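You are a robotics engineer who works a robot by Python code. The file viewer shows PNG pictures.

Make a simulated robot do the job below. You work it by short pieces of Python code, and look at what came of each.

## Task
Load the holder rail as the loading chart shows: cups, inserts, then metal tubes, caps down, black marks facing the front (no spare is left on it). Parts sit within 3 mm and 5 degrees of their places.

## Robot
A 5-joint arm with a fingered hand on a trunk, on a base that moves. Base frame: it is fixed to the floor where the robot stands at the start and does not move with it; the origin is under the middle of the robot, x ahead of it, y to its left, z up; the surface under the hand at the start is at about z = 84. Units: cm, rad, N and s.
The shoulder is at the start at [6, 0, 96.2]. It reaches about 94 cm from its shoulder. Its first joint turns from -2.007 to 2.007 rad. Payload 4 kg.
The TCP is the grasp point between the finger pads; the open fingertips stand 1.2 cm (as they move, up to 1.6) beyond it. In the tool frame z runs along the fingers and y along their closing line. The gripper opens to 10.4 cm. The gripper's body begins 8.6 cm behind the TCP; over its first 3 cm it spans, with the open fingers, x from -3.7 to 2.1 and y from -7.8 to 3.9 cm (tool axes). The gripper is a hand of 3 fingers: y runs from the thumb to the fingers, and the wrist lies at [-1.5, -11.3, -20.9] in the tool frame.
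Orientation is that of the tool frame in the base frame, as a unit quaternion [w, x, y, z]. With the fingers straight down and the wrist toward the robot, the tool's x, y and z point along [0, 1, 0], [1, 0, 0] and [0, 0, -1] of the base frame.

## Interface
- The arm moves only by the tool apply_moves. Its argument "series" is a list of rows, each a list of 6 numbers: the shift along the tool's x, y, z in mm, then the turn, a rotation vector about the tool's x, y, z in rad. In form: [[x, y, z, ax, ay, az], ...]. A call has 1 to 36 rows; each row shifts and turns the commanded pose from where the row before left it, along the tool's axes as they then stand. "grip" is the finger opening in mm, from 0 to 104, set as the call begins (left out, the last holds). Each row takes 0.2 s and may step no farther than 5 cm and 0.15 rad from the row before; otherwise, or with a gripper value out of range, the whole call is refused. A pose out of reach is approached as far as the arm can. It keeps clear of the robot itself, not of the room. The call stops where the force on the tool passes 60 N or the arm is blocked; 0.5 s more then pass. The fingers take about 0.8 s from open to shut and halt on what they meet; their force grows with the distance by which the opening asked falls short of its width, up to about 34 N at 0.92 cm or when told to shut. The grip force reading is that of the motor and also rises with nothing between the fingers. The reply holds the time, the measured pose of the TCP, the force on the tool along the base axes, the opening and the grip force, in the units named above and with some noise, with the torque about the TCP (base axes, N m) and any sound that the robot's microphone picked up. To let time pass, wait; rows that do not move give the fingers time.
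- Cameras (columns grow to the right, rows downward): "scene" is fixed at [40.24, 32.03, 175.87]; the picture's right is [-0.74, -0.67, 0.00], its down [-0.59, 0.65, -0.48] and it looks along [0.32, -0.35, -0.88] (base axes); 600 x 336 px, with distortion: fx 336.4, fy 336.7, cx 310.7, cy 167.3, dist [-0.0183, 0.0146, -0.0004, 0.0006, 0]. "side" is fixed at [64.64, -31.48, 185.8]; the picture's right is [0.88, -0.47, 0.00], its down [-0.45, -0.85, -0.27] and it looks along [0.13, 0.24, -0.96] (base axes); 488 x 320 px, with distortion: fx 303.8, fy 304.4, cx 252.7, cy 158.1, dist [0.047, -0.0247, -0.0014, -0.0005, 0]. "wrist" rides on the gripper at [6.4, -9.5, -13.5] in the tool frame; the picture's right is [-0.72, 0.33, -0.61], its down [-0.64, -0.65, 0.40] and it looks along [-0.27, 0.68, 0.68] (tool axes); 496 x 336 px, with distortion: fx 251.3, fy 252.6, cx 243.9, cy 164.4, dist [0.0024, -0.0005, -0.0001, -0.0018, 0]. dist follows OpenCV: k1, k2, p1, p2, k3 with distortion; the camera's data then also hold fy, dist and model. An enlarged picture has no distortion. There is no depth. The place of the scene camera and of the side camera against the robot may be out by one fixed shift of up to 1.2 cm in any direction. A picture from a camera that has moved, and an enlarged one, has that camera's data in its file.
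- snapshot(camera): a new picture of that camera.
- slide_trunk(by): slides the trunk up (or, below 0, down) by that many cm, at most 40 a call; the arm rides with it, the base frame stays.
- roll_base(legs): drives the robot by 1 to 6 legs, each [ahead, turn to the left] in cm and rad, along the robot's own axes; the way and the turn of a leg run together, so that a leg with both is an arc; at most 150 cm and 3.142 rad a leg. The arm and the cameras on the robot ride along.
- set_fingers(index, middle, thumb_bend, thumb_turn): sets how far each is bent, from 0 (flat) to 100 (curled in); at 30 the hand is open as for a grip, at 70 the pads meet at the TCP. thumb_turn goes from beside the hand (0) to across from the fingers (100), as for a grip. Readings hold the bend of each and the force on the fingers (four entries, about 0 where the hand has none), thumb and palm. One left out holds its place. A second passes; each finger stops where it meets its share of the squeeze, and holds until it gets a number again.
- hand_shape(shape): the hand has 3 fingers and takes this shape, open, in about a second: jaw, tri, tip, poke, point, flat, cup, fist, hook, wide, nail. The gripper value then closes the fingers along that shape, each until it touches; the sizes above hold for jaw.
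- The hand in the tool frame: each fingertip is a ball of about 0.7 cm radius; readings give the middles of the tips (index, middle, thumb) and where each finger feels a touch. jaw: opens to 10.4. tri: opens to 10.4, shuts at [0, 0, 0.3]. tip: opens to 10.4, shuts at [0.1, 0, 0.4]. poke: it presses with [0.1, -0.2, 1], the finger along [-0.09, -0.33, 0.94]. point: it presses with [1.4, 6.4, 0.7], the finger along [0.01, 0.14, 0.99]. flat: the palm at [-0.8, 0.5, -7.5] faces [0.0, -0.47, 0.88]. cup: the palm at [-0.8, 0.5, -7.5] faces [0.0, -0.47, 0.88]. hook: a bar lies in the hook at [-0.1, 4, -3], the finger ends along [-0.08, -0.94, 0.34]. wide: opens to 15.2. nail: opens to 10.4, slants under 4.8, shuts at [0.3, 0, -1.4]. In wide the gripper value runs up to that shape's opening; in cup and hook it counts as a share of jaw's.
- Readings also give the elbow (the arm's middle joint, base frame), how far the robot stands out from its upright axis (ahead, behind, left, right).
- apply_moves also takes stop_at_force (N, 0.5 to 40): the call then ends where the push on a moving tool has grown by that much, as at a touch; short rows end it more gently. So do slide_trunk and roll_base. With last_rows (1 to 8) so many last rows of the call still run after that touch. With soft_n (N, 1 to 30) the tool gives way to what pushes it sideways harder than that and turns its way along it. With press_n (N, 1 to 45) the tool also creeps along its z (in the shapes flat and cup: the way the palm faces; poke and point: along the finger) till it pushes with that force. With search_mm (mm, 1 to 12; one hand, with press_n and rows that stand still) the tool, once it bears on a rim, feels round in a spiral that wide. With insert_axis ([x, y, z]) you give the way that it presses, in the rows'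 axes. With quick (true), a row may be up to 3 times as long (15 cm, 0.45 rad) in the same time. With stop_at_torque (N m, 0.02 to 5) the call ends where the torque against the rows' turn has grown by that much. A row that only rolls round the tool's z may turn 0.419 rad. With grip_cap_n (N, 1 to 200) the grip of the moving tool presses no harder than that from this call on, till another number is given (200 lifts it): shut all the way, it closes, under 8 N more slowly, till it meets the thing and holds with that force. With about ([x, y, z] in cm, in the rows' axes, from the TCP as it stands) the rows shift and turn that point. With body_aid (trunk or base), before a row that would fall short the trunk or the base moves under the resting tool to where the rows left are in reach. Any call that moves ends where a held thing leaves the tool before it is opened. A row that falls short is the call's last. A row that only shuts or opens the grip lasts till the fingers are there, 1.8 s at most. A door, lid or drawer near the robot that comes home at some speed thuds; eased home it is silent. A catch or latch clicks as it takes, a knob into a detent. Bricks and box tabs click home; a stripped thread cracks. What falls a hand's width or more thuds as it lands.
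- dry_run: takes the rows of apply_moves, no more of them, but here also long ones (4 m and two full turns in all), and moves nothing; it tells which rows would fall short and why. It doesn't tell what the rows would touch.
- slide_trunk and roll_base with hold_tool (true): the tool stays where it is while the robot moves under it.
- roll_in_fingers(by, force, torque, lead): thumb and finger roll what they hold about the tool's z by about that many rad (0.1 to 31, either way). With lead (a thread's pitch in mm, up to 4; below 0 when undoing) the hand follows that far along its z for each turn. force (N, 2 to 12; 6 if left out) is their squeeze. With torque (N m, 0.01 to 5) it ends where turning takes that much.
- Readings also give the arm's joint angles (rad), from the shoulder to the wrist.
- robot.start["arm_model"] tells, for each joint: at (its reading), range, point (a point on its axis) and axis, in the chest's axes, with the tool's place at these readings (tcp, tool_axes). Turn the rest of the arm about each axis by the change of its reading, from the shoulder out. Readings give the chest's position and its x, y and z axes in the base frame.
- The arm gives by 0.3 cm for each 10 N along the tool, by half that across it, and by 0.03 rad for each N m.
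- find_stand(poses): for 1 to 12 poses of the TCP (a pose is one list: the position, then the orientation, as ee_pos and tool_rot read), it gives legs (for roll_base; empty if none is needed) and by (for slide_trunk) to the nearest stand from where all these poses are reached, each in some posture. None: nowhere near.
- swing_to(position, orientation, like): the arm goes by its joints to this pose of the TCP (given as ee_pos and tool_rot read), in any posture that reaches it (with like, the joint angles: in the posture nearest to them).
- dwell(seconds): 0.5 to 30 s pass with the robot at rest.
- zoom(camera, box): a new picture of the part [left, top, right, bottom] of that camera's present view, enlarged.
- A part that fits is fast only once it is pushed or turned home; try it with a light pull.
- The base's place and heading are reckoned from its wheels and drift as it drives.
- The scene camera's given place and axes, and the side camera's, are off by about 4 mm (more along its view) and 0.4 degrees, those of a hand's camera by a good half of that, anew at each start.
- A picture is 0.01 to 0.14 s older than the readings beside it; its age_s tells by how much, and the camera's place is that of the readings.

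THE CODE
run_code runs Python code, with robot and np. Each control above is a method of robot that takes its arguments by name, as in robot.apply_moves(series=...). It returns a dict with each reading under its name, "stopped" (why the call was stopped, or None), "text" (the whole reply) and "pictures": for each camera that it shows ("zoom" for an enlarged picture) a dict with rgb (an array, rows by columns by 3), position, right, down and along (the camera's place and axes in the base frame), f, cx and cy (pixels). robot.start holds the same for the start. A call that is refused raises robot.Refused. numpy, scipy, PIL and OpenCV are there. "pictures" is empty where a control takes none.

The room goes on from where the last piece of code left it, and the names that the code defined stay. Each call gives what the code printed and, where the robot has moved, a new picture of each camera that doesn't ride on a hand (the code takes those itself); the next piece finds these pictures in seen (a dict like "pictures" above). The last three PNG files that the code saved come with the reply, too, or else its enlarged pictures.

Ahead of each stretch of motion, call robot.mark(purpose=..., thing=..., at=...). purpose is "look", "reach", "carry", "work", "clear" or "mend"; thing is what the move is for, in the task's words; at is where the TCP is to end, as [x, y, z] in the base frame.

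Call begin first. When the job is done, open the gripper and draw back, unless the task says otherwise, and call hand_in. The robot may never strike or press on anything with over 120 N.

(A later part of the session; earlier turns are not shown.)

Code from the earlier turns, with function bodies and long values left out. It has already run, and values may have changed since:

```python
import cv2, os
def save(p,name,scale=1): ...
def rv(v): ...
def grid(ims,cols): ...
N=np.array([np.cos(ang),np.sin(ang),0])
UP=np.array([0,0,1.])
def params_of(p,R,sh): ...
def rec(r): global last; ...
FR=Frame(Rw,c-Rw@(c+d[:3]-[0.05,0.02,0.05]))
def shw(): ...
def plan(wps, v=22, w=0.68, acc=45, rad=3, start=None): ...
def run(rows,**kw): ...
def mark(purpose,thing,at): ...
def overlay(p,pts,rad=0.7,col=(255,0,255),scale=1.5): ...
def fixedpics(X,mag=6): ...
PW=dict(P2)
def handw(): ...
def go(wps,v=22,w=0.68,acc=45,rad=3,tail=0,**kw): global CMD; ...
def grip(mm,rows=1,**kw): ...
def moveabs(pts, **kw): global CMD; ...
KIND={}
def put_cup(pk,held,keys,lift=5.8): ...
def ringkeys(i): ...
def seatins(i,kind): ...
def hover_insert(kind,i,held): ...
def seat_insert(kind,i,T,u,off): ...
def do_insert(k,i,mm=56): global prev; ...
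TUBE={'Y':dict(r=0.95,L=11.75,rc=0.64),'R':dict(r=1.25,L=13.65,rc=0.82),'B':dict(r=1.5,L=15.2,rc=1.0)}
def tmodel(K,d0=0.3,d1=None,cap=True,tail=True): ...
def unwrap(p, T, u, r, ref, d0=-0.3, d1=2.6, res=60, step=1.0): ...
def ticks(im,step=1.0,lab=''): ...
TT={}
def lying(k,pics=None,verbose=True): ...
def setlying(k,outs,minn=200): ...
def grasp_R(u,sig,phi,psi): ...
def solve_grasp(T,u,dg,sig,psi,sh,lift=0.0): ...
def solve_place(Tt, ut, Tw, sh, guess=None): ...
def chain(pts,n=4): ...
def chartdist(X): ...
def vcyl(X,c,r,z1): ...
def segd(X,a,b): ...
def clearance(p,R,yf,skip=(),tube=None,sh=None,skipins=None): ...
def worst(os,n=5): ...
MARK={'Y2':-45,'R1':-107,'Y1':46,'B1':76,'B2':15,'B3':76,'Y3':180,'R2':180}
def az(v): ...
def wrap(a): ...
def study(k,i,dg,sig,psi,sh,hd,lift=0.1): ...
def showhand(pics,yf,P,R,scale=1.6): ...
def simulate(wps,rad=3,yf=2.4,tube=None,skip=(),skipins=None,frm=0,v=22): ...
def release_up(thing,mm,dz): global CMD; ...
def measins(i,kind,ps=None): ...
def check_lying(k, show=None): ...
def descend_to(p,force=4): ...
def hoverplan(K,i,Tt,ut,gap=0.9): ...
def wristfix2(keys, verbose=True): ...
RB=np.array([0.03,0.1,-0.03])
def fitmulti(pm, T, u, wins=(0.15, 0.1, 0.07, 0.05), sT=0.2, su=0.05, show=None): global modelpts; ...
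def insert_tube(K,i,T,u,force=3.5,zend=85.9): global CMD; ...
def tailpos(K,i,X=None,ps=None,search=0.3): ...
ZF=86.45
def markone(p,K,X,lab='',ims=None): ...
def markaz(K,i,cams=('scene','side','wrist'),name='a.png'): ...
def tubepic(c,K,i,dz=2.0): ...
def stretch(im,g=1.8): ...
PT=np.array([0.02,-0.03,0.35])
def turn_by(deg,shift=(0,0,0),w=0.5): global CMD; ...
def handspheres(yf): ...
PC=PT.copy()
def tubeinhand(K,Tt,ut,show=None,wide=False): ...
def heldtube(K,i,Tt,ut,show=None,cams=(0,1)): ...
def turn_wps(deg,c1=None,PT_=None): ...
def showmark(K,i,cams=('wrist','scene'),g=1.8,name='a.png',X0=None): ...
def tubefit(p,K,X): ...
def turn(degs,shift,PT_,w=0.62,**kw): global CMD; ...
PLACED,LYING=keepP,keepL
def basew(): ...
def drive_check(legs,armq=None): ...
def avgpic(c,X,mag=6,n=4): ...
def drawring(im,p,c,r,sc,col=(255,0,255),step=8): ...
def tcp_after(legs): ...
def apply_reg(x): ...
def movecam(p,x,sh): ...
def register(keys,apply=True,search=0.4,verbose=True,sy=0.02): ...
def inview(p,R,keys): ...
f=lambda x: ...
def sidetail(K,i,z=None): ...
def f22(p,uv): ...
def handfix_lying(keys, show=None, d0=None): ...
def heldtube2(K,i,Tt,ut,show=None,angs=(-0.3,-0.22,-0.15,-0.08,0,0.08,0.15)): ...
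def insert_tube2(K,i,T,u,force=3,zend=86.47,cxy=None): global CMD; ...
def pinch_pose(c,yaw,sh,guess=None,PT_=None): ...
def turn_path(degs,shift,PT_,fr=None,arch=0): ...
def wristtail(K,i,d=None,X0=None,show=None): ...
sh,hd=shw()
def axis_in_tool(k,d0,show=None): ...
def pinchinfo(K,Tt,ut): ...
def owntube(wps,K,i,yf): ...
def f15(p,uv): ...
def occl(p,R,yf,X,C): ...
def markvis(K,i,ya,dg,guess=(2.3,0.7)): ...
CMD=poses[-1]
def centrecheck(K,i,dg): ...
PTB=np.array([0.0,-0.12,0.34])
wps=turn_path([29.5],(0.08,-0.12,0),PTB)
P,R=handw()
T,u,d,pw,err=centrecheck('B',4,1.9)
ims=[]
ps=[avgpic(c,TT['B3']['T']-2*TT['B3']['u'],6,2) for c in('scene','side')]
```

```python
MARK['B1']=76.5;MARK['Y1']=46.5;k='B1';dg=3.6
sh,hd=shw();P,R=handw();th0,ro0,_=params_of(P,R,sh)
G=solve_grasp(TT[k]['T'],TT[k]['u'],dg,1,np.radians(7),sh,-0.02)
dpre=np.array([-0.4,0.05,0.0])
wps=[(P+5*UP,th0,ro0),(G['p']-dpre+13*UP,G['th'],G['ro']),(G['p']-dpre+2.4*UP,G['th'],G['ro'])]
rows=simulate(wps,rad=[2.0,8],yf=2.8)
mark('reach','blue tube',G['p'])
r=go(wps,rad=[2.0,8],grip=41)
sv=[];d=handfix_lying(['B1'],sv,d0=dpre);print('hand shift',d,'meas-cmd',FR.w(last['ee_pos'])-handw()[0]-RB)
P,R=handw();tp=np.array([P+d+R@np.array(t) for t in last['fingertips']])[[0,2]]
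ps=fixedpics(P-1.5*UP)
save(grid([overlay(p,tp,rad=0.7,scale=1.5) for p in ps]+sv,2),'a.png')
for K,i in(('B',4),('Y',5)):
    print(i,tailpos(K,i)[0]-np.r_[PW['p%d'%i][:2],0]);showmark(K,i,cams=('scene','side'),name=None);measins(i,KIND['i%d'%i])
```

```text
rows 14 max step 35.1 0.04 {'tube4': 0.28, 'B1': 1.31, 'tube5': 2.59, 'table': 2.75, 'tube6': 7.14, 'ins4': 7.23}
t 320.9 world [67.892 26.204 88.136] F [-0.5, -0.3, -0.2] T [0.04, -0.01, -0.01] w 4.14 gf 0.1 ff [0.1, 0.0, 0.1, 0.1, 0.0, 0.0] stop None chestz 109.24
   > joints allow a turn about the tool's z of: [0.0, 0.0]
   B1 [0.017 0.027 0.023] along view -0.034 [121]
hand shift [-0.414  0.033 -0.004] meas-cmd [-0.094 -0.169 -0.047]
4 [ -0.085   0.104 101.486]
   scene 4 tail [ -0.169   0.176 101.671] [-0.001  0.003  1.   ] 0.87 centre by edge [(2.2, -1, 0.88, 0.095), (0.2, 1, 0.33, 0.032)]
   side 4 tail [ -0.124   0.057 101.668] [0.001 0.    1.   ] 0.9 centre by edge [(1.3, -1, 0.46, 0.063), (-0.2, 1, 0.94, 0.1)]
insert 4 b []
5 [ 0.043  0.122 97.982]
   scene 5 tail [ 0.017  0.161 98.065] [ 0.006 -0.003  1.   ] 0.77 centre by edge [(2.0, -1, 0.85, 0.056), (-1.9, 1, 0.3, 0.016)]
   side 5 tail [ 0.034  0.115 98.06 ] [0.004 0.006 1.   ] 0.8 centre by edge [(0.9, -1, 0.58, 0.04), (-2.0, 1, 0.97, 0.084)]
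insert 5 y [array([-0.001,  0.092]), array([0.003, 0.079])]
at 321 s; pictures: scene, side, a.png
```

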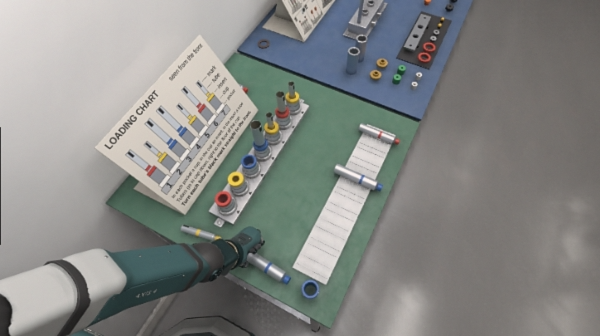

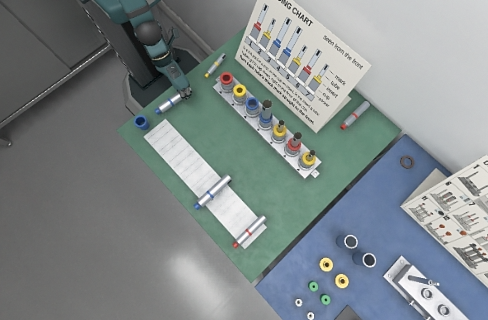

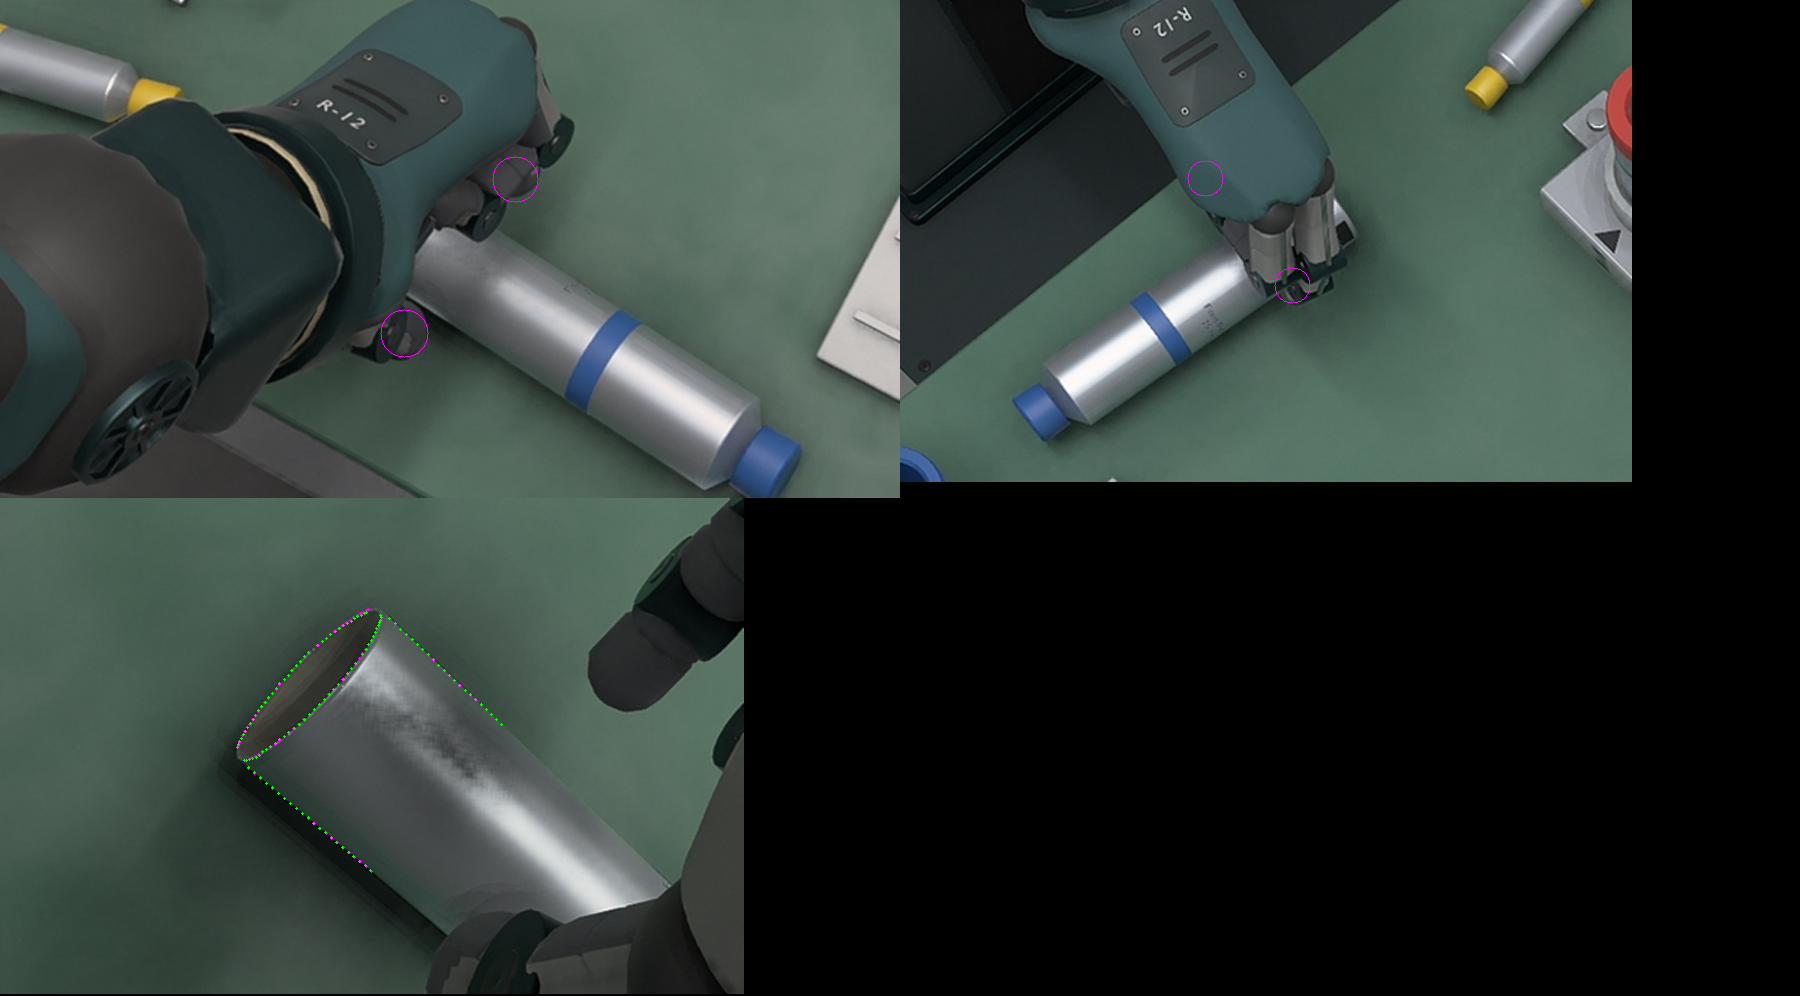

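```python
r=descend_to(G['p']-d+0.07*G['R'][:,1],force=2.5)
sv=[];d2,Tt0,ut0=axis_in_tool(k,d,sv)
c=Tt0+ut0*((PC-Tt0)@ut0);off=(c-PC)@np.cross(ut0,[0,1,0])
if not r['stopped'] and abs(off)<0.13:
    r=grip(0,rows=1,grip_cap_n=6);print(last['fingertips'])
    Tt,ut,n_=tubeinhand('B',Tt0,ut0,show=sv);print(n_);cB=pinchinfo('B',Tt,ut)
save(grid(sv,2),'a.png')
```

```text
t 322.4 world [67.981 26.361 85.716] F [-1.2, 0.4, -0.8] T [0.0, -0.02, -0.01] w 4.14 gf 0.0 ff [0.0, 0.1, 0.0, 0.0, 0.0, 0.0] stop None chestz 109.24
   > joints allow a turn about the tool's z of: [0.0, 0.0]
   B1 [-0.131 -0.147  0.101] along view 0.008 [113]
shift [-0.287  0.175 -0.107] axis point in tool [ 0.004 -0.001  0.215] off across (+ = tube beyond the tips) -0.136 y -0.0 dg 3.45
at 322 s; pictures: scene, side, a.png
```

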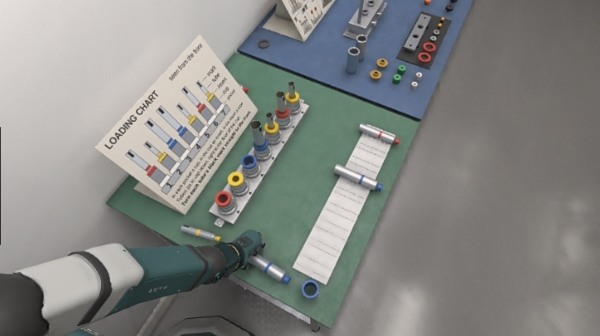

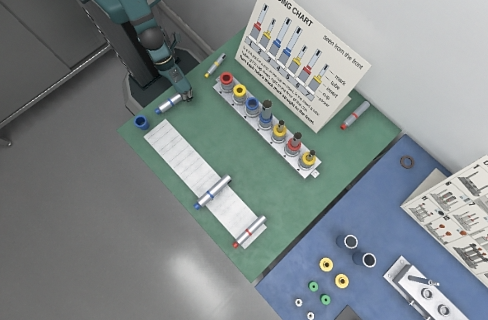

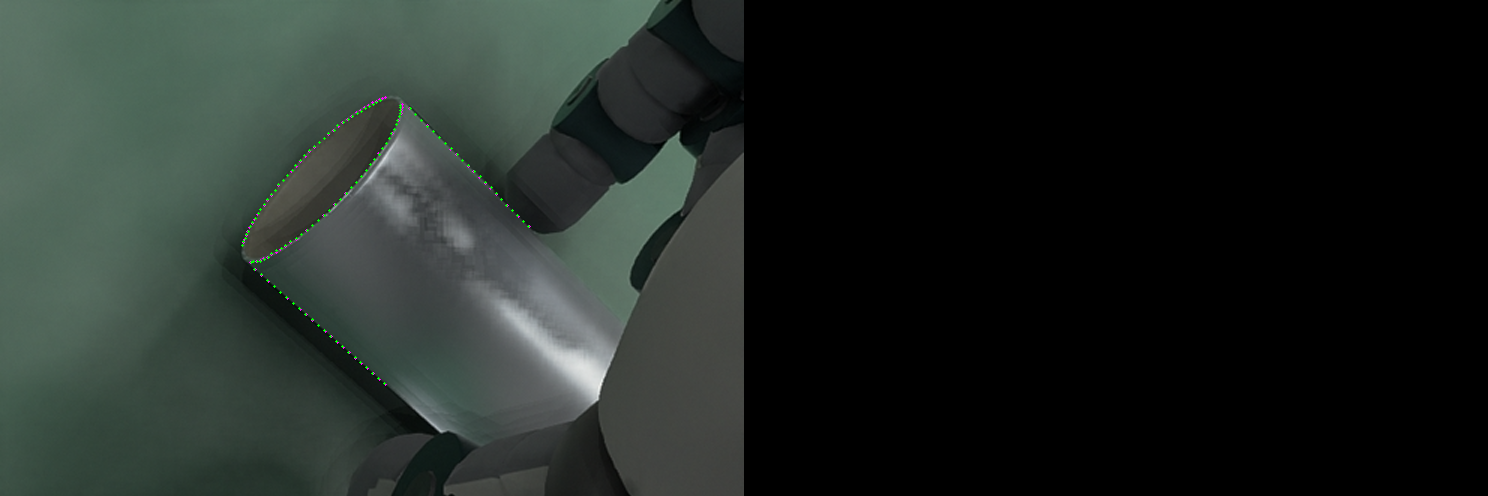

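```python
r=grip(0,rows=1,grip_cap_n=6);print(last['fingertips'])
sv=[];Tt,ut,n_=tubeinhand('B',Tt0,ut0,show=sv);print(n_);cB=pinchinfo('B',Tt,ut)
tc=last.get('touch');print(tc,type(tc))
H=hoverplan('B',3,Tt,rv(np.array([0,0.03,0]))@ut,gap=1.1);P,R=handw();th0,ro0,_=params_of(P,R,sh);H['p']=H['p']-np.array([-0.15,-0.05,0])
wps=[(P+9*UP,th0,ro0),(0.5*P+0.5*H['p']+np.r_[0,0,11]-3*N,0.3*th0+0.7*H['th'],0.3*ro0+0.7*H['ro']),(H['p']+1.8*UP,H['th'],H['ro']),(H['p'],H['th'],H['ro'])]
rows=simulate(wps,rad=[6,8,1.6],yf=2.0,tube=(Tt,ut,'B'),skip=('B1',),frm=2)
rows=simulate(wps,rad=[6,8,1.6],yf=2.0,tube=(Tt,rv(np.array([0,0.2,0]))@ut,'B'),skip=('B1',),frm=2)
save(grid(sv,1),'a.png')
```

```text
t 323.9 world [67.982 26.341 85.736] F [-0.1, -1.0, 0.3] T [-0.02, -0.02, 0.0] w 2.68 gf 6.2 ff [4.5, 0.1, 0.0, 0.0, 4.4, 0.1] stop None chestz 109.24
   > mean force: [-0.03, -0.07, 0.08]
   > touch: [[0.06, 1.37, 0.38], -, [0.0, -1.57, 0.21]]
   > joints allow a turn about the tool's z of: [0.0, 0.0]
[[-0.03, 1.8, 0.39], [-0.9, -0.34, -5.3], [-0.01, -2.18, 0.15]]
[239]
Tt [ 3.4   -0.014 -0.072] ut [ 0.994 -0.007 -0.112] axis pt [-0.014  0.008  0.312] off across 0.042 ball line [-0.005  0.998  0.06 ] dg 3.44
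[[0.06, 1.37, 0.38], None, [0.0, -1.57, 0.21]] <class 'list'>
rows 19 max step 41.8 0.133 {'held-ins3': 0.29, 'held-ins2': 2.77, 'held-b3': 3.6, 'held-ins4': 3.6, 'held-tube4': 3.75, 'tube4': 4.56}
rows 19 max step 41.8 0.133 {'held-ins3': 0.49, 'held-ins4': 1.88, 'held-tube4': 1.88, 'held-table': 2.32, 'held-ins2': 2.99, 'held-b3': 3.44}
at 324 s; pictures: scene, side, a.png
```

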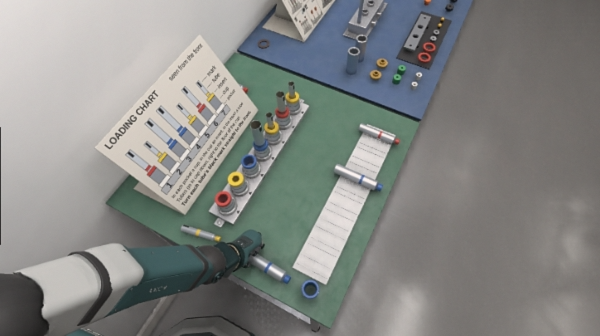

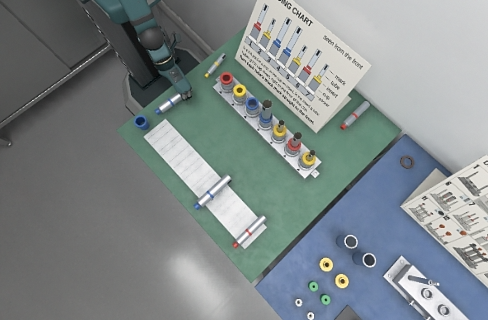

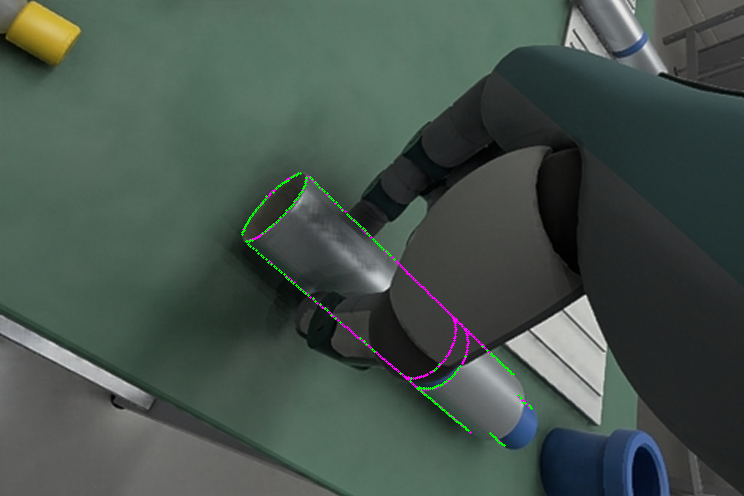

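```python
mark('carry','blue tube',H['p']-6.7*UP)
r=go(wps,rad=[6,8,1.6],v=20)
LYING.remove('B1');print(last['fingertips'])
sv=[];T,u,d=heldtube2('B',3,Tt,ut,show=sv,angs=(-0.04,0,0.04,0.08,0.12,0.18))
save(grid(sv,2),'a.png')
```

```text
t 328.2 world [ 86.9     8.891 104.966] F [0.1, -0.4, 0.5] T [0.01, -0.04, 0.03] w 2.64 gf 5.8 ff [4.4, 0.1, 0.1, 0.1, 4.4, 0.0] stop None chestz 109.25
   > touch: [[-0.01, 1.3, 0.4], -, [-0.04, -1.57, 0.25]]
   > joints allow a turn about the tool's z of: [0.349, 0.0]
[[-0.03, 1.8, 0.39], [-0.88, -0.21, -5.83], [0.03, -2.18, 0.32]]
   ring i3 [-0.115 -0.04  -0.126] [161]
   ring i4 [-0.077 -0.083  0.119] [22]
   ring i5 [-0.295  0.002 -0.125] [15]
   tail tri [ 87.076   8.803 108.515] 0.004
    -0.04 [ 87.075   8.793 108.522] [ 0.043 -0.049  0.998] [153, 185, 159]
    0 [ 87.094   8.784 108.481] [ 0.018 -0.019  1.   ] [146, 226, 152]
    0.04 [ 87.055   8.764 108.521] [-0.036  0.006  0.999] [216, 212, 280]
    0.08 [ 87.05    8.823 108.57 ] [-0.038  0.016  0.999] [235, 192, 305]
    0.12 [ 87.019   8.826 108.577] [-0.052  0.022  0.998] [183, 219, 204]
    0.18 [ 87.124   8.799 108.638] [-0.096  0.074  0.993] [179, 210, 134]
  camshift [ 0.077 -0.117  0.056] 1 all [ 87.049   8.824 108.569] [-0.038  0.016  0.999] [235, 186, 305] cap off [ 0.537 -0.024  1.301] ut [ 0.983  0.003 -0.181]
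at 328 s; pictures: scene, side, a.png
```

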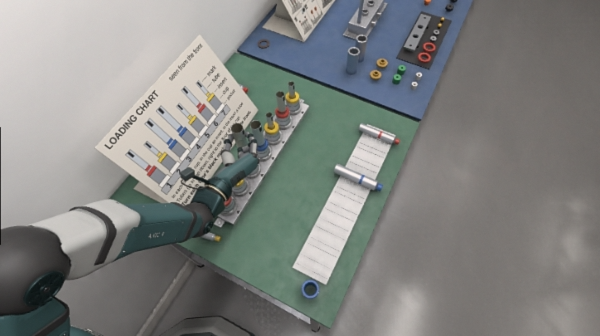

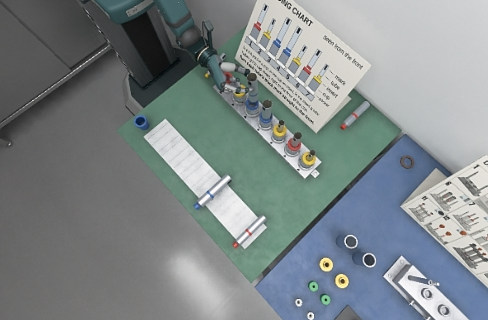

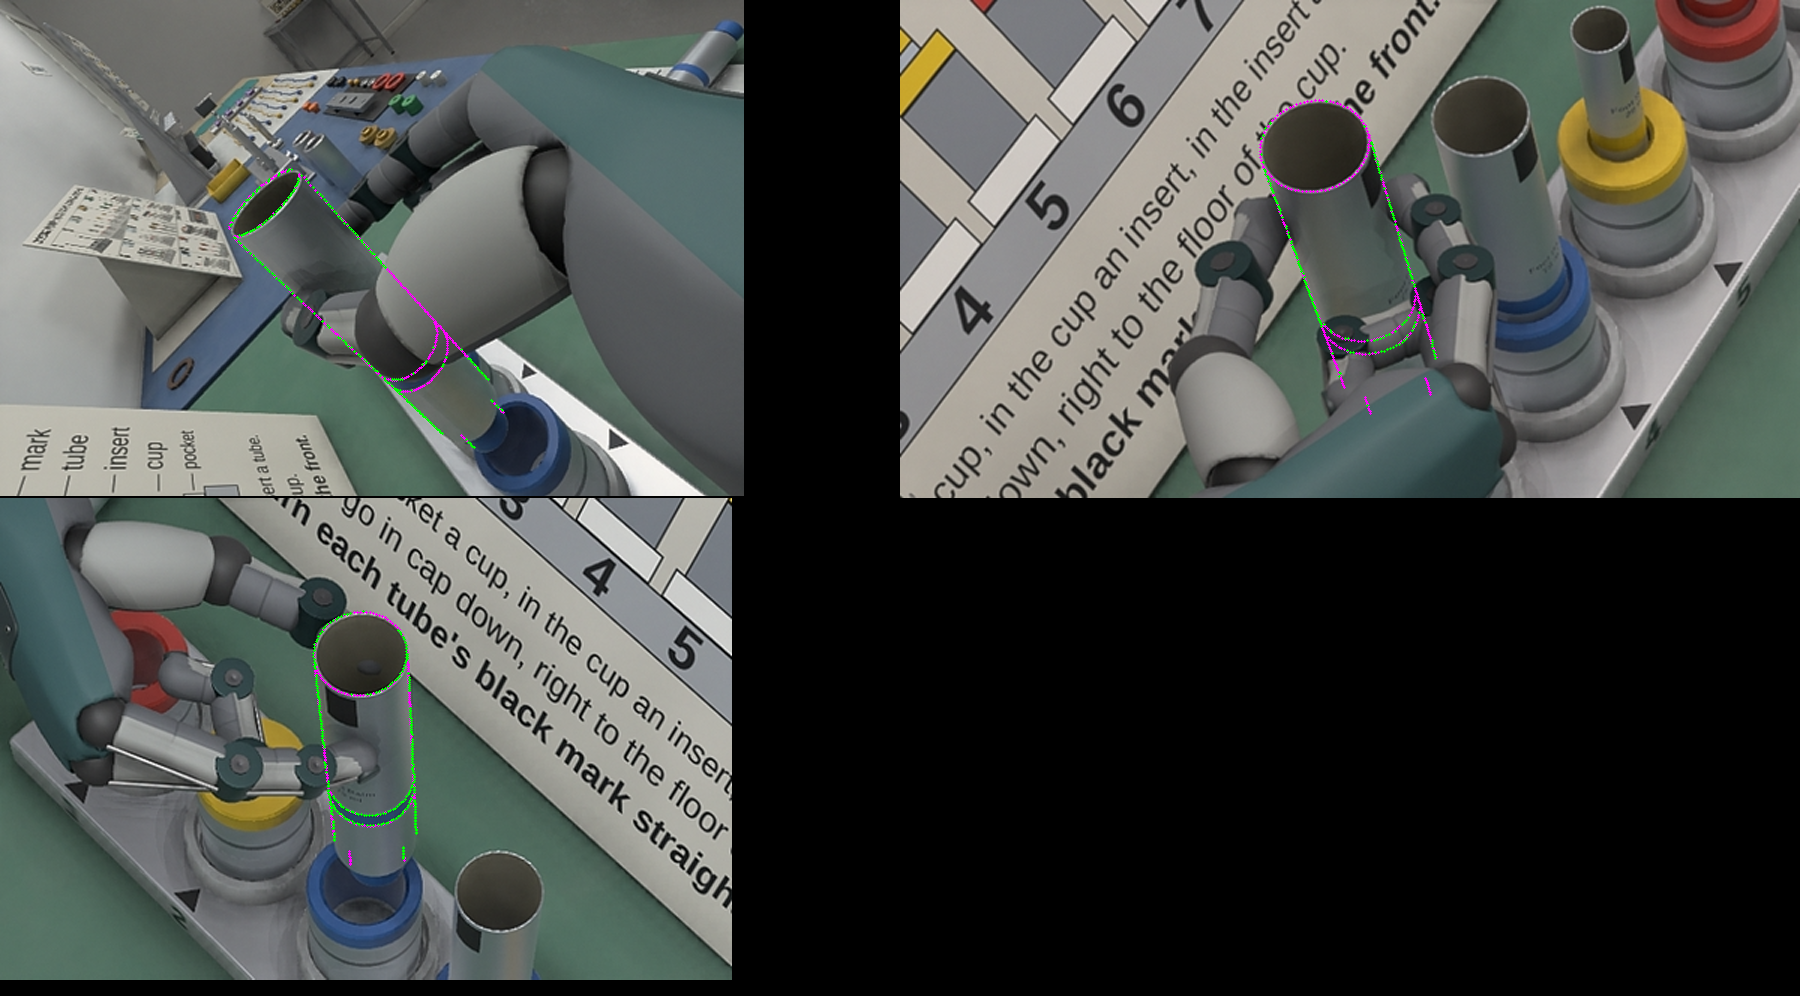

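```python
Tt,ut=insert_tube2('B',3,T,u,zend=86.42)
print(tailpos('B',3,search=0.5)[0]-np.r_[PW['p3'][:2],0],last['fingertips'])
o_,ims=showmark('B',3,cams=('scene','side'),name=None);save(grid([im[:200] for im in ims],1),'b.png')
ps=fixedpics(np.r_[PW['p3'][:2],96])
save(grid([cv2.resize(p['rgb'],None,fx=1.5,fy=1.5) for p in ps],2),'a.png')
for ya in(-140,-137,-134,-131,-128,-100,-94): print(ya,markvis('B',3,ya,1.9,(2.1,1.1)),markvis('B',3,ya,2.6,(2.1,1.1)))
```

```text
{'tube4': 3.0, 'ins1': 3.42, 'ins3': 5.0, 'ins2': 5.06}
t 331.8 world [86.908  8.641 98.126] F [0.4, -0.3, 0.1] T [-0.07, -0.02, -0.02] w 2.64 gf 6.9 ff [4.4, 0.0, 0.0, 0.0, 4.4, 0.1] stop None chestz 109.24
   > touch: [[-0.04, 1.3, 0.43], -, [0.03, -1.62, 0.23]]
   > joints allow a turn about the tool's z of: [0.349, 0.0]
cap end z about 86.42000000000002 y az -142.1591393083793
[ -0.036  -0.132 101.598] [[-0.03, 1.8, 0.39], [-0.88, -0.21, -5.83], [0.03, -2.18, 0.32]]
   scene 3 tail [ -0.034  -0.131 101.657] [ 0.009 -0.014  1.   ] 0.77 centre by edge [(18.8, -1, 0.75, 0.071), (-21.4, 1, 0.7, 0.014)]
   side 3 tail [ -0.032  -0.155 101.668] [ 0.006 -0.011  1.   ] 0.9 centre by edge [(17.3, -1, 0.63, 0.067), (16.7, 1, 0.99, 0.1)]
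-140 {'scene157': 1.2, 'side202': 0.4, 'side157': 1.1} {'scene157': 1.5, 'side202': 0.9, 'side157': 1.5}
-137 {'scene157': 0.9, 'side202': 0.4, 'side157': 1.1} {'scene157': 1.3, 'side202': 0.8, 'side157': 1.4}
-134 {'scene157': -0.3, 'side202': 0.4, 'side157': 1.1} {'scene157': 0.1, 'side202': 0.7, 'side157': 1.3}
-131 {'scene157': -1.2, 'side202': 0.4, 'side157': 0.9} {'scene157': -0.8, 'side202': 0.7, 'side157': 1.1}
-128 {'scene157': -2.1, 'side202': 0.3, 'side157': 0.5} {'scene157': -1.7, 'side202': 0.7, 'side157': 0.6}
-100 {'scene157': 0.7, 'side202': -0.8, 'side157': -0.6} {'scene157': 0.4, 'side202': -1.0, 'side157': -0.8}
-94 {'scene157': 1.2, 'side202': -0.2, 'side157': 0.1} {'scene157': 0.9, 'side202': -0.3, 'side157': -0.3}
at 332 s; pictures: scene, side, b.png, a.png
```

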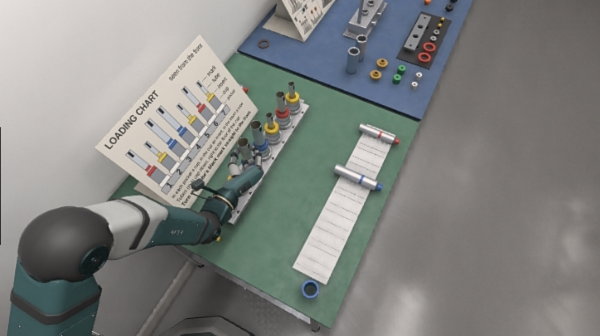

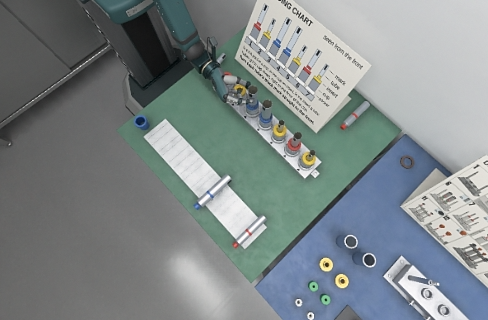

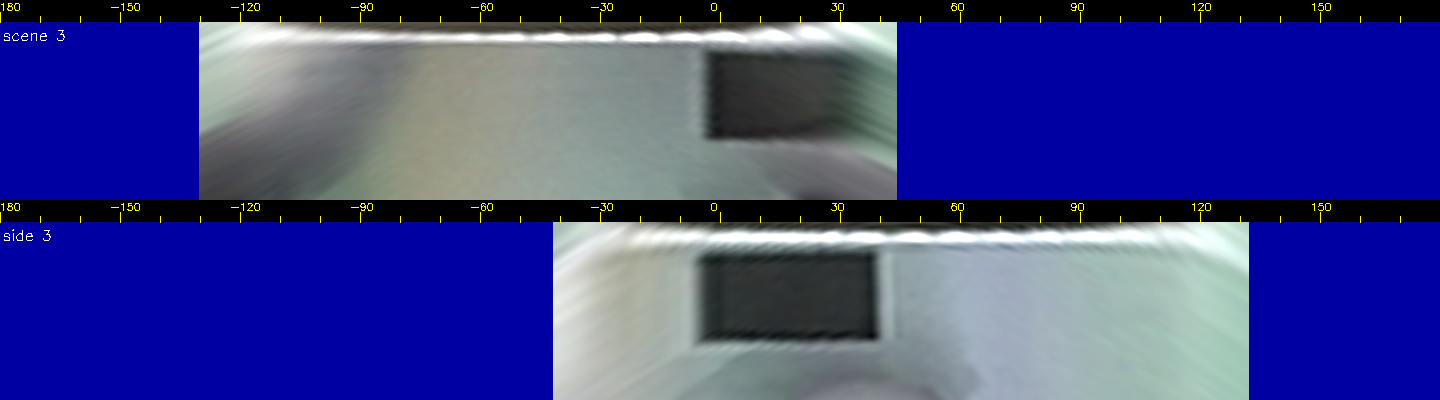

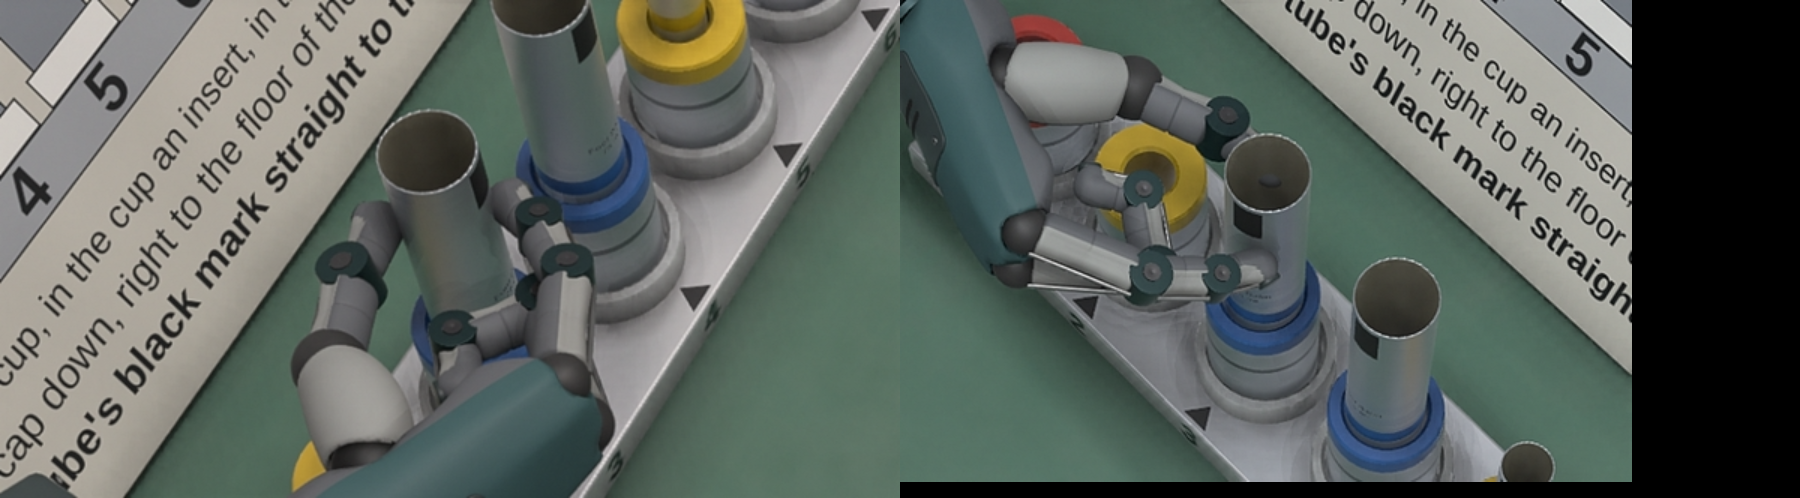

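```python
PLACED[3]='B';YV=np.array([0,1.,0])
def prepivot(K,i,cxy,dg,yaw1,dguess,mm,thing,steps=8,lead=2):
    global CMD
    sh,hd=shw();P,R=handw();c0=P+R@PT;c1=np.r_[cxy,ZF+TUBE[K]['L']-dg]-dguess;y0=az(R[:,1]);g=params_of(P,R,sh)[:2];wps=[]
    for t in np.linspace(0,1,steps+1)[1:]:
        o=pinch_pose(c0+min(1,1.5*t)*(c1-c0),y0+t**1.6*(yaw1-y0),sh,g,PT);g=o[1:];wps.append(o)
    print(owntube(wps,K,i,mm/20+0.77)[-3:]);simulate(wps,rad=0.5,yf=mm/20+0.77,skip=(i,))
    return wps
wps=prepivot('B',3,PW['p3'][:2]+[-0.13,0.02],2.1,-115,np.array([-0.08,-0.05,0]),39,'blue tube')
```

```text
[(-125, 0.95, 1.02), (-120, 0.83, 0.99), (-115, 0.76, 0.97)]
rows 12 max step 2.5 0.129 {'tube4': 1.31, 'ins1': 3.59, 'ins3': 5.06, 'ins2': 5.16, 'ins4': 5.97, 'tube5': 8.75}
at 332 s; pictures: none, as the robot has not moved
```

```python
mark('reach','blue tube in pocket 3',wps[-1][0])
rows,poses=plan(wps,w=0.62,rad=0.5,start=CMD);r=run([[0]*6]*2+rows,grip=39);CMD=poses[-1]
T,u,d,pw,err=centrecheck('B',3,2.1);print(err,sidetail('B',3))
save(cv2.resize(pw['rgb'],None,fx=1.5,fy=1.5),'a.png')
```

```text
t 335.9 world [87.027  8.659 99.916] F [0.1, -0.6, 0.8] T [0.03, -0.01, -0.01] w 4.04 gf 0.0 ff [0.0, 0.0, 0.0, 0.0, 0.0, 0.0] stop None chestz 109.24
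   > joints allow a turn about the tool's z of: [0.0, 0.0]
tail [ -0.073  -0.047 101.565] [-0.002  0.002  1.   ] 0.69 d [-0.028 -0.045  0.078] axis in tool [-0.02   0.042  0.509] off across 0.021 y 0.07
[ 0.008 -0.075  0.   ] (array([ -0.221,  -0.036, 101.65 ]), 0.49)
at 336 s; pictures: scene, side, a.png
```

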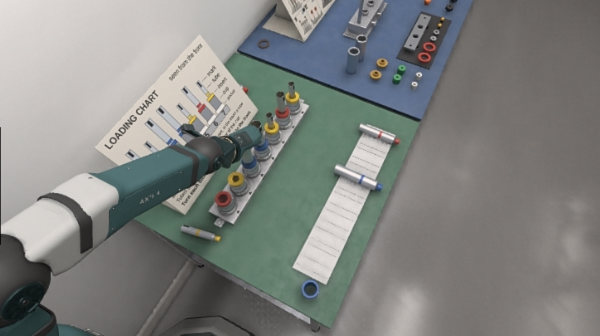

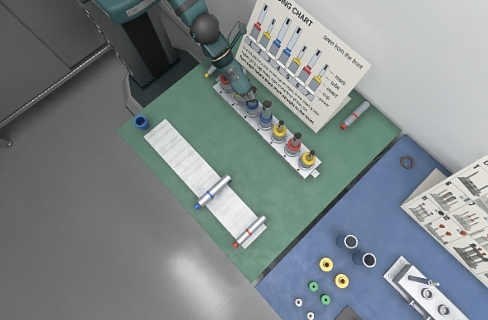

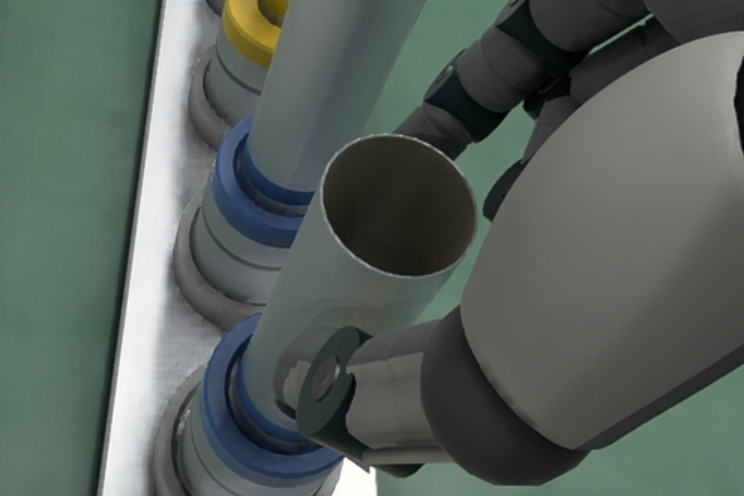

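```python
P,R=handw();r=moveabs([P+0.15*R[:,1]]*5,grip=0,grip_cap_n=3.5)
tc=last.get('touch')
if tc and tc[0] and tc[2] and tc[0][1]-tc[2][1]>2.6:
    mark('work','blue tube in pocket 3',P)
    r=turn([-19.0,-17.3],(0.12,0,0),PTB,w=0.55)
T,u,d,pw,err=centrecheck('B',3,2.1);print(sidetail('B',3))
o_,ims=showmark('B',3,cams=('scene','side'),name=None);save(grid([im[:200] for im in ims],1),'b.png')
ps=fixedpics(np.r_[PW['p3'][:2],96])
save(grid([cv2.resize(p['rgb'],None,fx=1.5,fy=1.5) for p in ps+[pw]],2),'a.png')
```

```text
t 337.4 world [87.01   8.608 99.906] F [-1.0, 0.4, 0.2] T [0.01, 0.04, 0.0] w 2.5 gf 3.1 ff [3.0, 0.0, 0.1, 0.0, 3.0, 0.1] stop None chestz 109.24
   > mean force: [-0.3, -0.12, 0.25]
   > touch: [[0.06, 1.22, 0.45], -, [0.03, -1.61, 0.3]]
   > joints allow a turn about the tool's z of: [0.0, 0.0]
t 340.2 world [86.994  8.557 99.876] F [-0.2, -0.7, 0.7] T [-0.02, 0.03, -0.01] w 2.51 gf 2.8 ff [3.5, 0.0, 0.0, 0.1, 3.4, 0.1] stop None chestz 109.24
   > touch: [[0.07, 1.29, 0.36], -, [-0.01, -1.64, 0.29]]
   > joints allow a turn about the tool's z of: [0.0, 0.0]
tail [ -0.027  -0.069 101.603] [-0.001  0.009  1.   ] 0.97 d [-0.034 -0.097  0.109] axis in tool [-0.127 -0.103  0.437] off across -0.046 y -0.07
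(array([ -0.098,   0.011, 101.65 ]), 0.81)
   scene 3 tail [ -0.157   0.162 101.602] [0.023 0.044 0.999] 0.67 centre by edge [(-127.1, 1, 0.37, 0.01)]
   side 3 tail [ -0.085   0.008 101.667] [-0.003  0.008  1.   ] 0.82 centre by edge [(42.6, -1, 0.89, 0.083), (1.4, 1, 0.91, 0.136)]
at 340 s; pictures: scene, side, b.png, a.png
```

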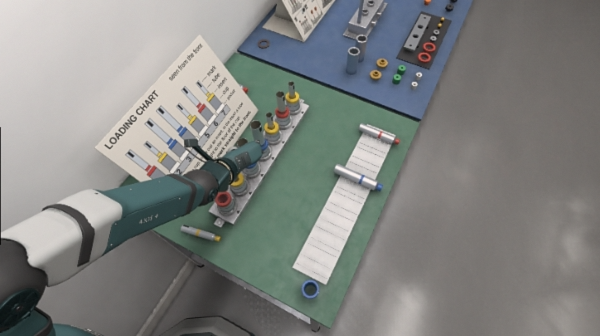

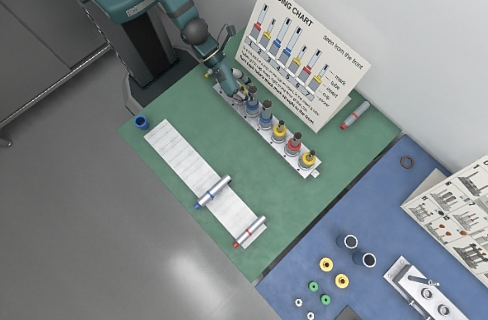

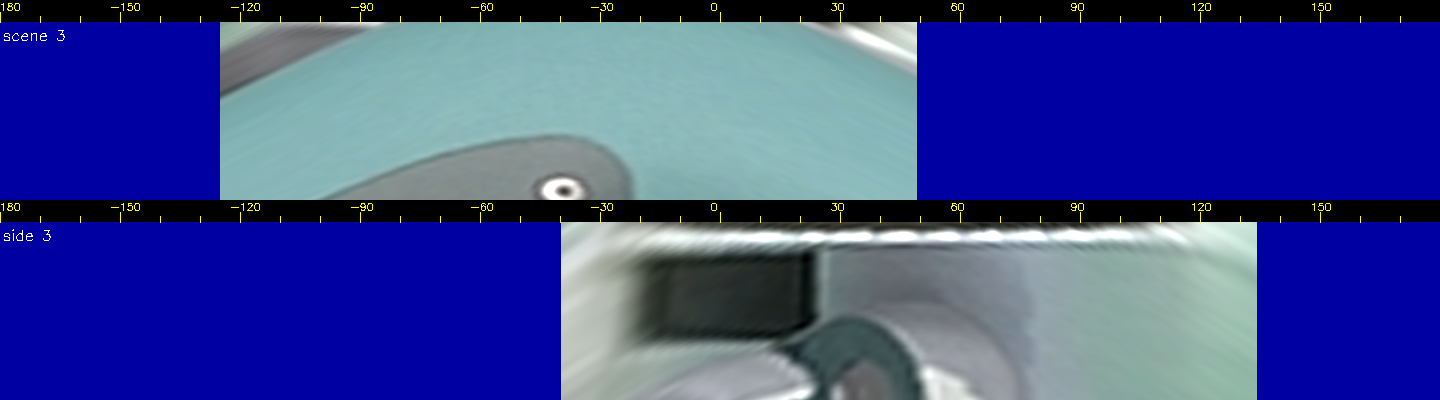

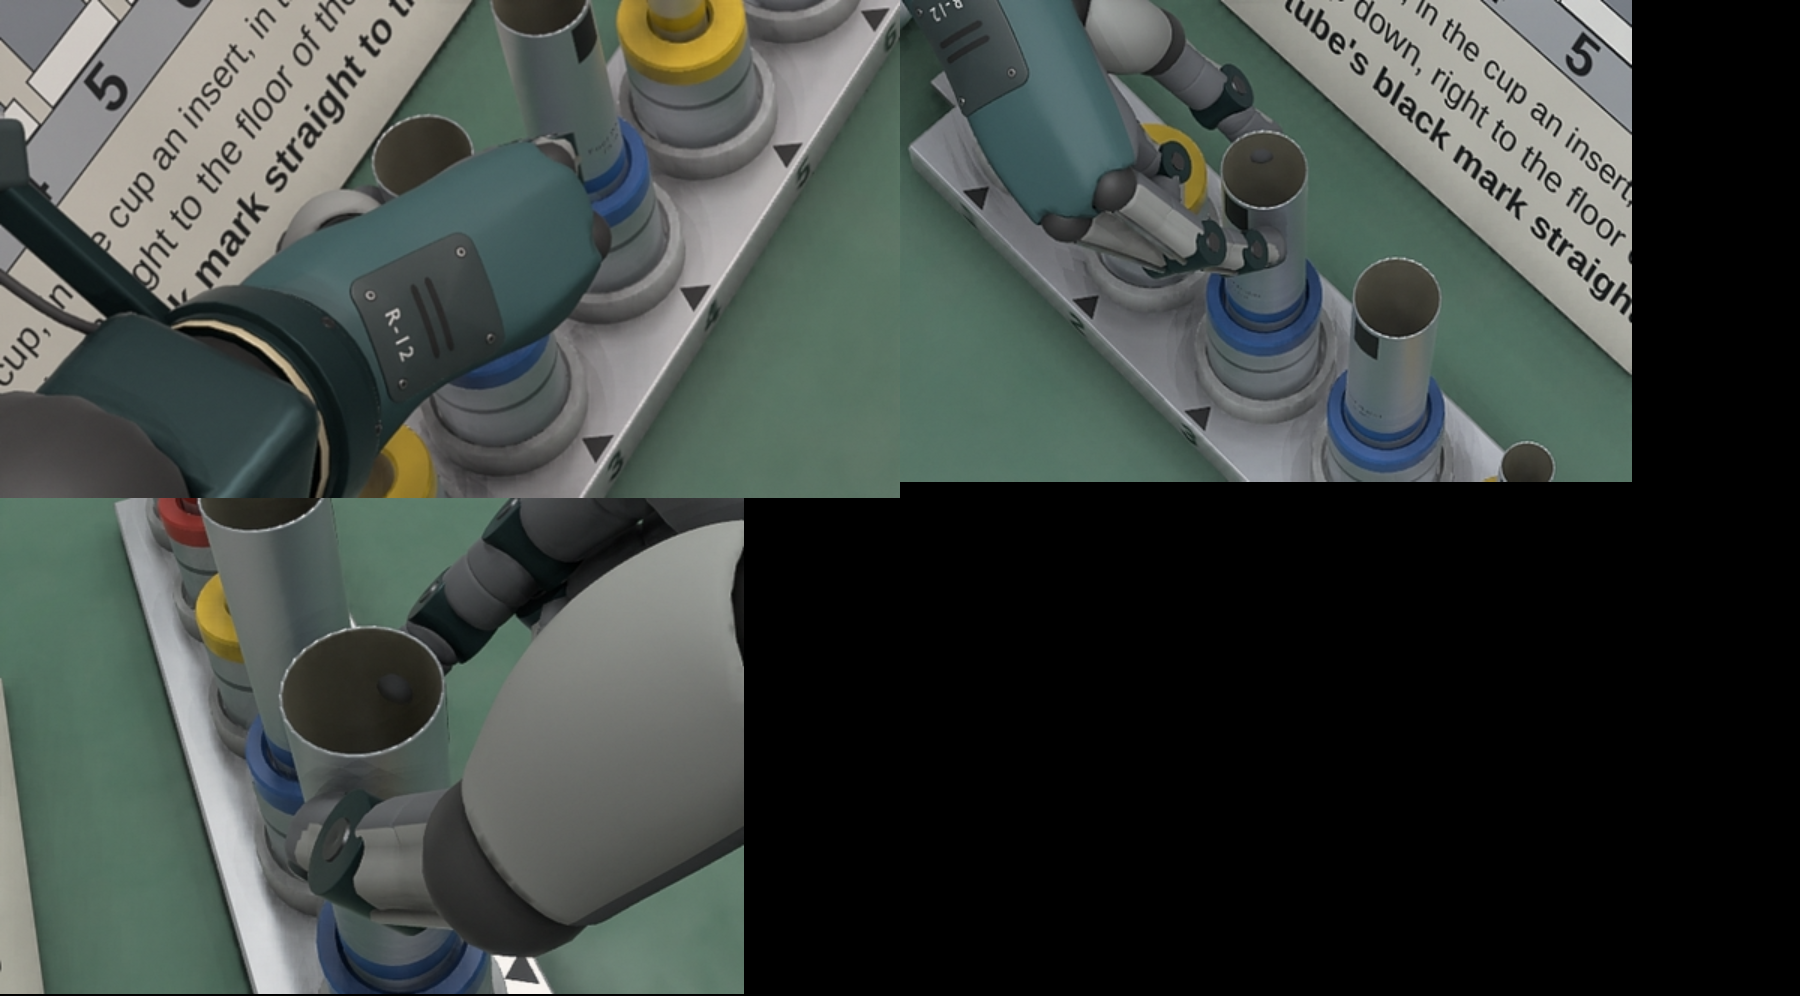

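```python
P,R=handw();mark('clear','blue tube in pocket 3',P+3.5*UP)
r=grip(39,rows=1)
print(sidetail('B',3));o_,ims=showmark('B',3,cams=('side',),name=None)
for dg,psi in((1.5,0),(1.5,4),(2.0,-4),(2.0,0),(2.0,4),(2.5,0)):
    G,Pl=study('Y1',2,dg,1,psi,sh,hd,-0.0);print('    y az',az(Pl['R'][:,1]).round(1))
print(markvis('Y',2,-134,1.5,(2.1,1.1)),markvis('Y',2,-130,1.5,(2.1,1.1)),markvis('Y',2,-124,1.5,(2.1,1.1)))
```

```text
t 341.3 world [87.015  8.548 99.886] F [1.0, -0.1, -0.7] T [0.0, 0.02, 0.01] w 3.82 gf 0.0 ff [0.0, 0.0, 0.0, 0.0, 0.0, 0.0] stop None chestz 109.24
   > mean force: [0.02, 0.04, -0.27]
   > joints allow a turn about the tool's z of: [0.0, 0.0]
(array([ -0.043,  -0.051, 101.65 ]), 0.86)
   side 3 tail [ -0.03   -0.052 101.667] [-0. -0.  1.] 0.9 centre by edge [(43.5, -1, 0.9, 0.055), (1.6, 1, 0.91, 0.167)]
Y1 -> 2 phi -2.2 pick (array([-0.218,  0.374,  2.501, -0.381,  0.063]), np.float64(29.0)) place (array([ 0.005,  0.822,  2.284, -1.565,  1.593]), np.float64(35.7)) turn needed 6.0
   pick {'table': 0.17, 'chart': 2.48, 'ins1': 5.99, 'ins2': 11.82} place {'ins1': 1.86, 'ins2': 2.79, 'tube3': 3.15, 'table': 4.63, 'ins3': 4.82}
    y az -142.4
Y1 -> 2 phi -2.0 pick (array([-0.218,  0.37 ,  2.456, -0.261,  0.062]), np.float64(30.4)) place (array([ 0.005,  0.819,  2.285, -1.561,  1.591]), np.float64(35.6)) turn needed 10.0
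   pick {'table': 0.01, 'chart': 2.35, 'ins1': 5.63, 'ins2': 11.41} place {'ins1': 1.89, 'ins2': 2.81, 'tube3': 3.15, 'table': 4.71, 'ins3': 4.82}
    y az -142.4
Y1 -> 2 phi -1.8 pick (array([-0.207,  0.385,  2.544, -0.504,  0.049]), np.float64(27.6)) place (array([ 0.005,  0.834,  2.279, -1.568,  1.59 ]), np.float64(35.8)) turn needed 2.0
   pick {'table': 0.03, 'chart': 2.98, 'ins1': 5.93, 'ins2': 11.85} place {'ins1': 1.42, 'ins2': 2.38, 'tube3': 3.15, 'table': 4.25, 'ins3': 4.42}
    y az -142.4
Y1 -> 2 phi -1.7 pick (array([-0.207,  0.373,  2.502, -0.38 ,  0.049]), np.float64(29.0)) place (array([ 0.005,  0.832,  2.28 , -1.565,  1.588]), np.float64(35.8)) turn needed 6.0
   pick {'table': 0.17, 'chart': 2.88, 'ins1': 5.67, 'ins2': 11.58} place {'ins1': 1.44, 'ins2': 2.39, 'tube3': 3.15, 'table': 4.31, 'ins3': 4.42}
    y az -142.4
Y1 -> 2 phi -1.5 pick (array([-0.207,  0.369,  2.456, -0.26 ,  0.049]), np.float64(30.4)) place (array([ 0.005,  0.83 ,  2.281, -1.562,  1.587]), np.float64(35.8)) turn needed 10.0
   pick {'table': 0.01, 'chart': 2.75, 'ins1': 5.3, 'ins2': 11.18} place {'ins1': 1.47, 'ins2': 2.41, 'tube3': 3.15, 'table': 4.37, 'ins3': 4.42}
    y az -142.4
Y1 -> 2 phi -1.2 pick (array([-0.196,  0.373,  2.502, -0.379,  0.035]), np.float64(28.9)) place (array([ 0.005,  0.843,  2.276, -1.564,  1.583]), np.float64(35.9)) turn needed 6.0
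   pick {'table': 0.17, 'chart': 3.28, 'ins1': 5.36, 'ins2': 11.34} place {'ins1': 1.04, 'ins2': 2.02, 'tube3': 3.15, 'table': 3.99, 'ins3': 4.04}
    y az -142.4
{'scene157': 0.4, 'side202': 0.2, 'side157': 0.6} {'scene157': -0.8, 'side202': 0.1, 'side157': 0.6} {'scene157': -2.4, 'side202': 0.1, 'side157': 0.1}
at 341 s; pictures: scene, side, 1303_zoom.png, 1304_zoom.png
```

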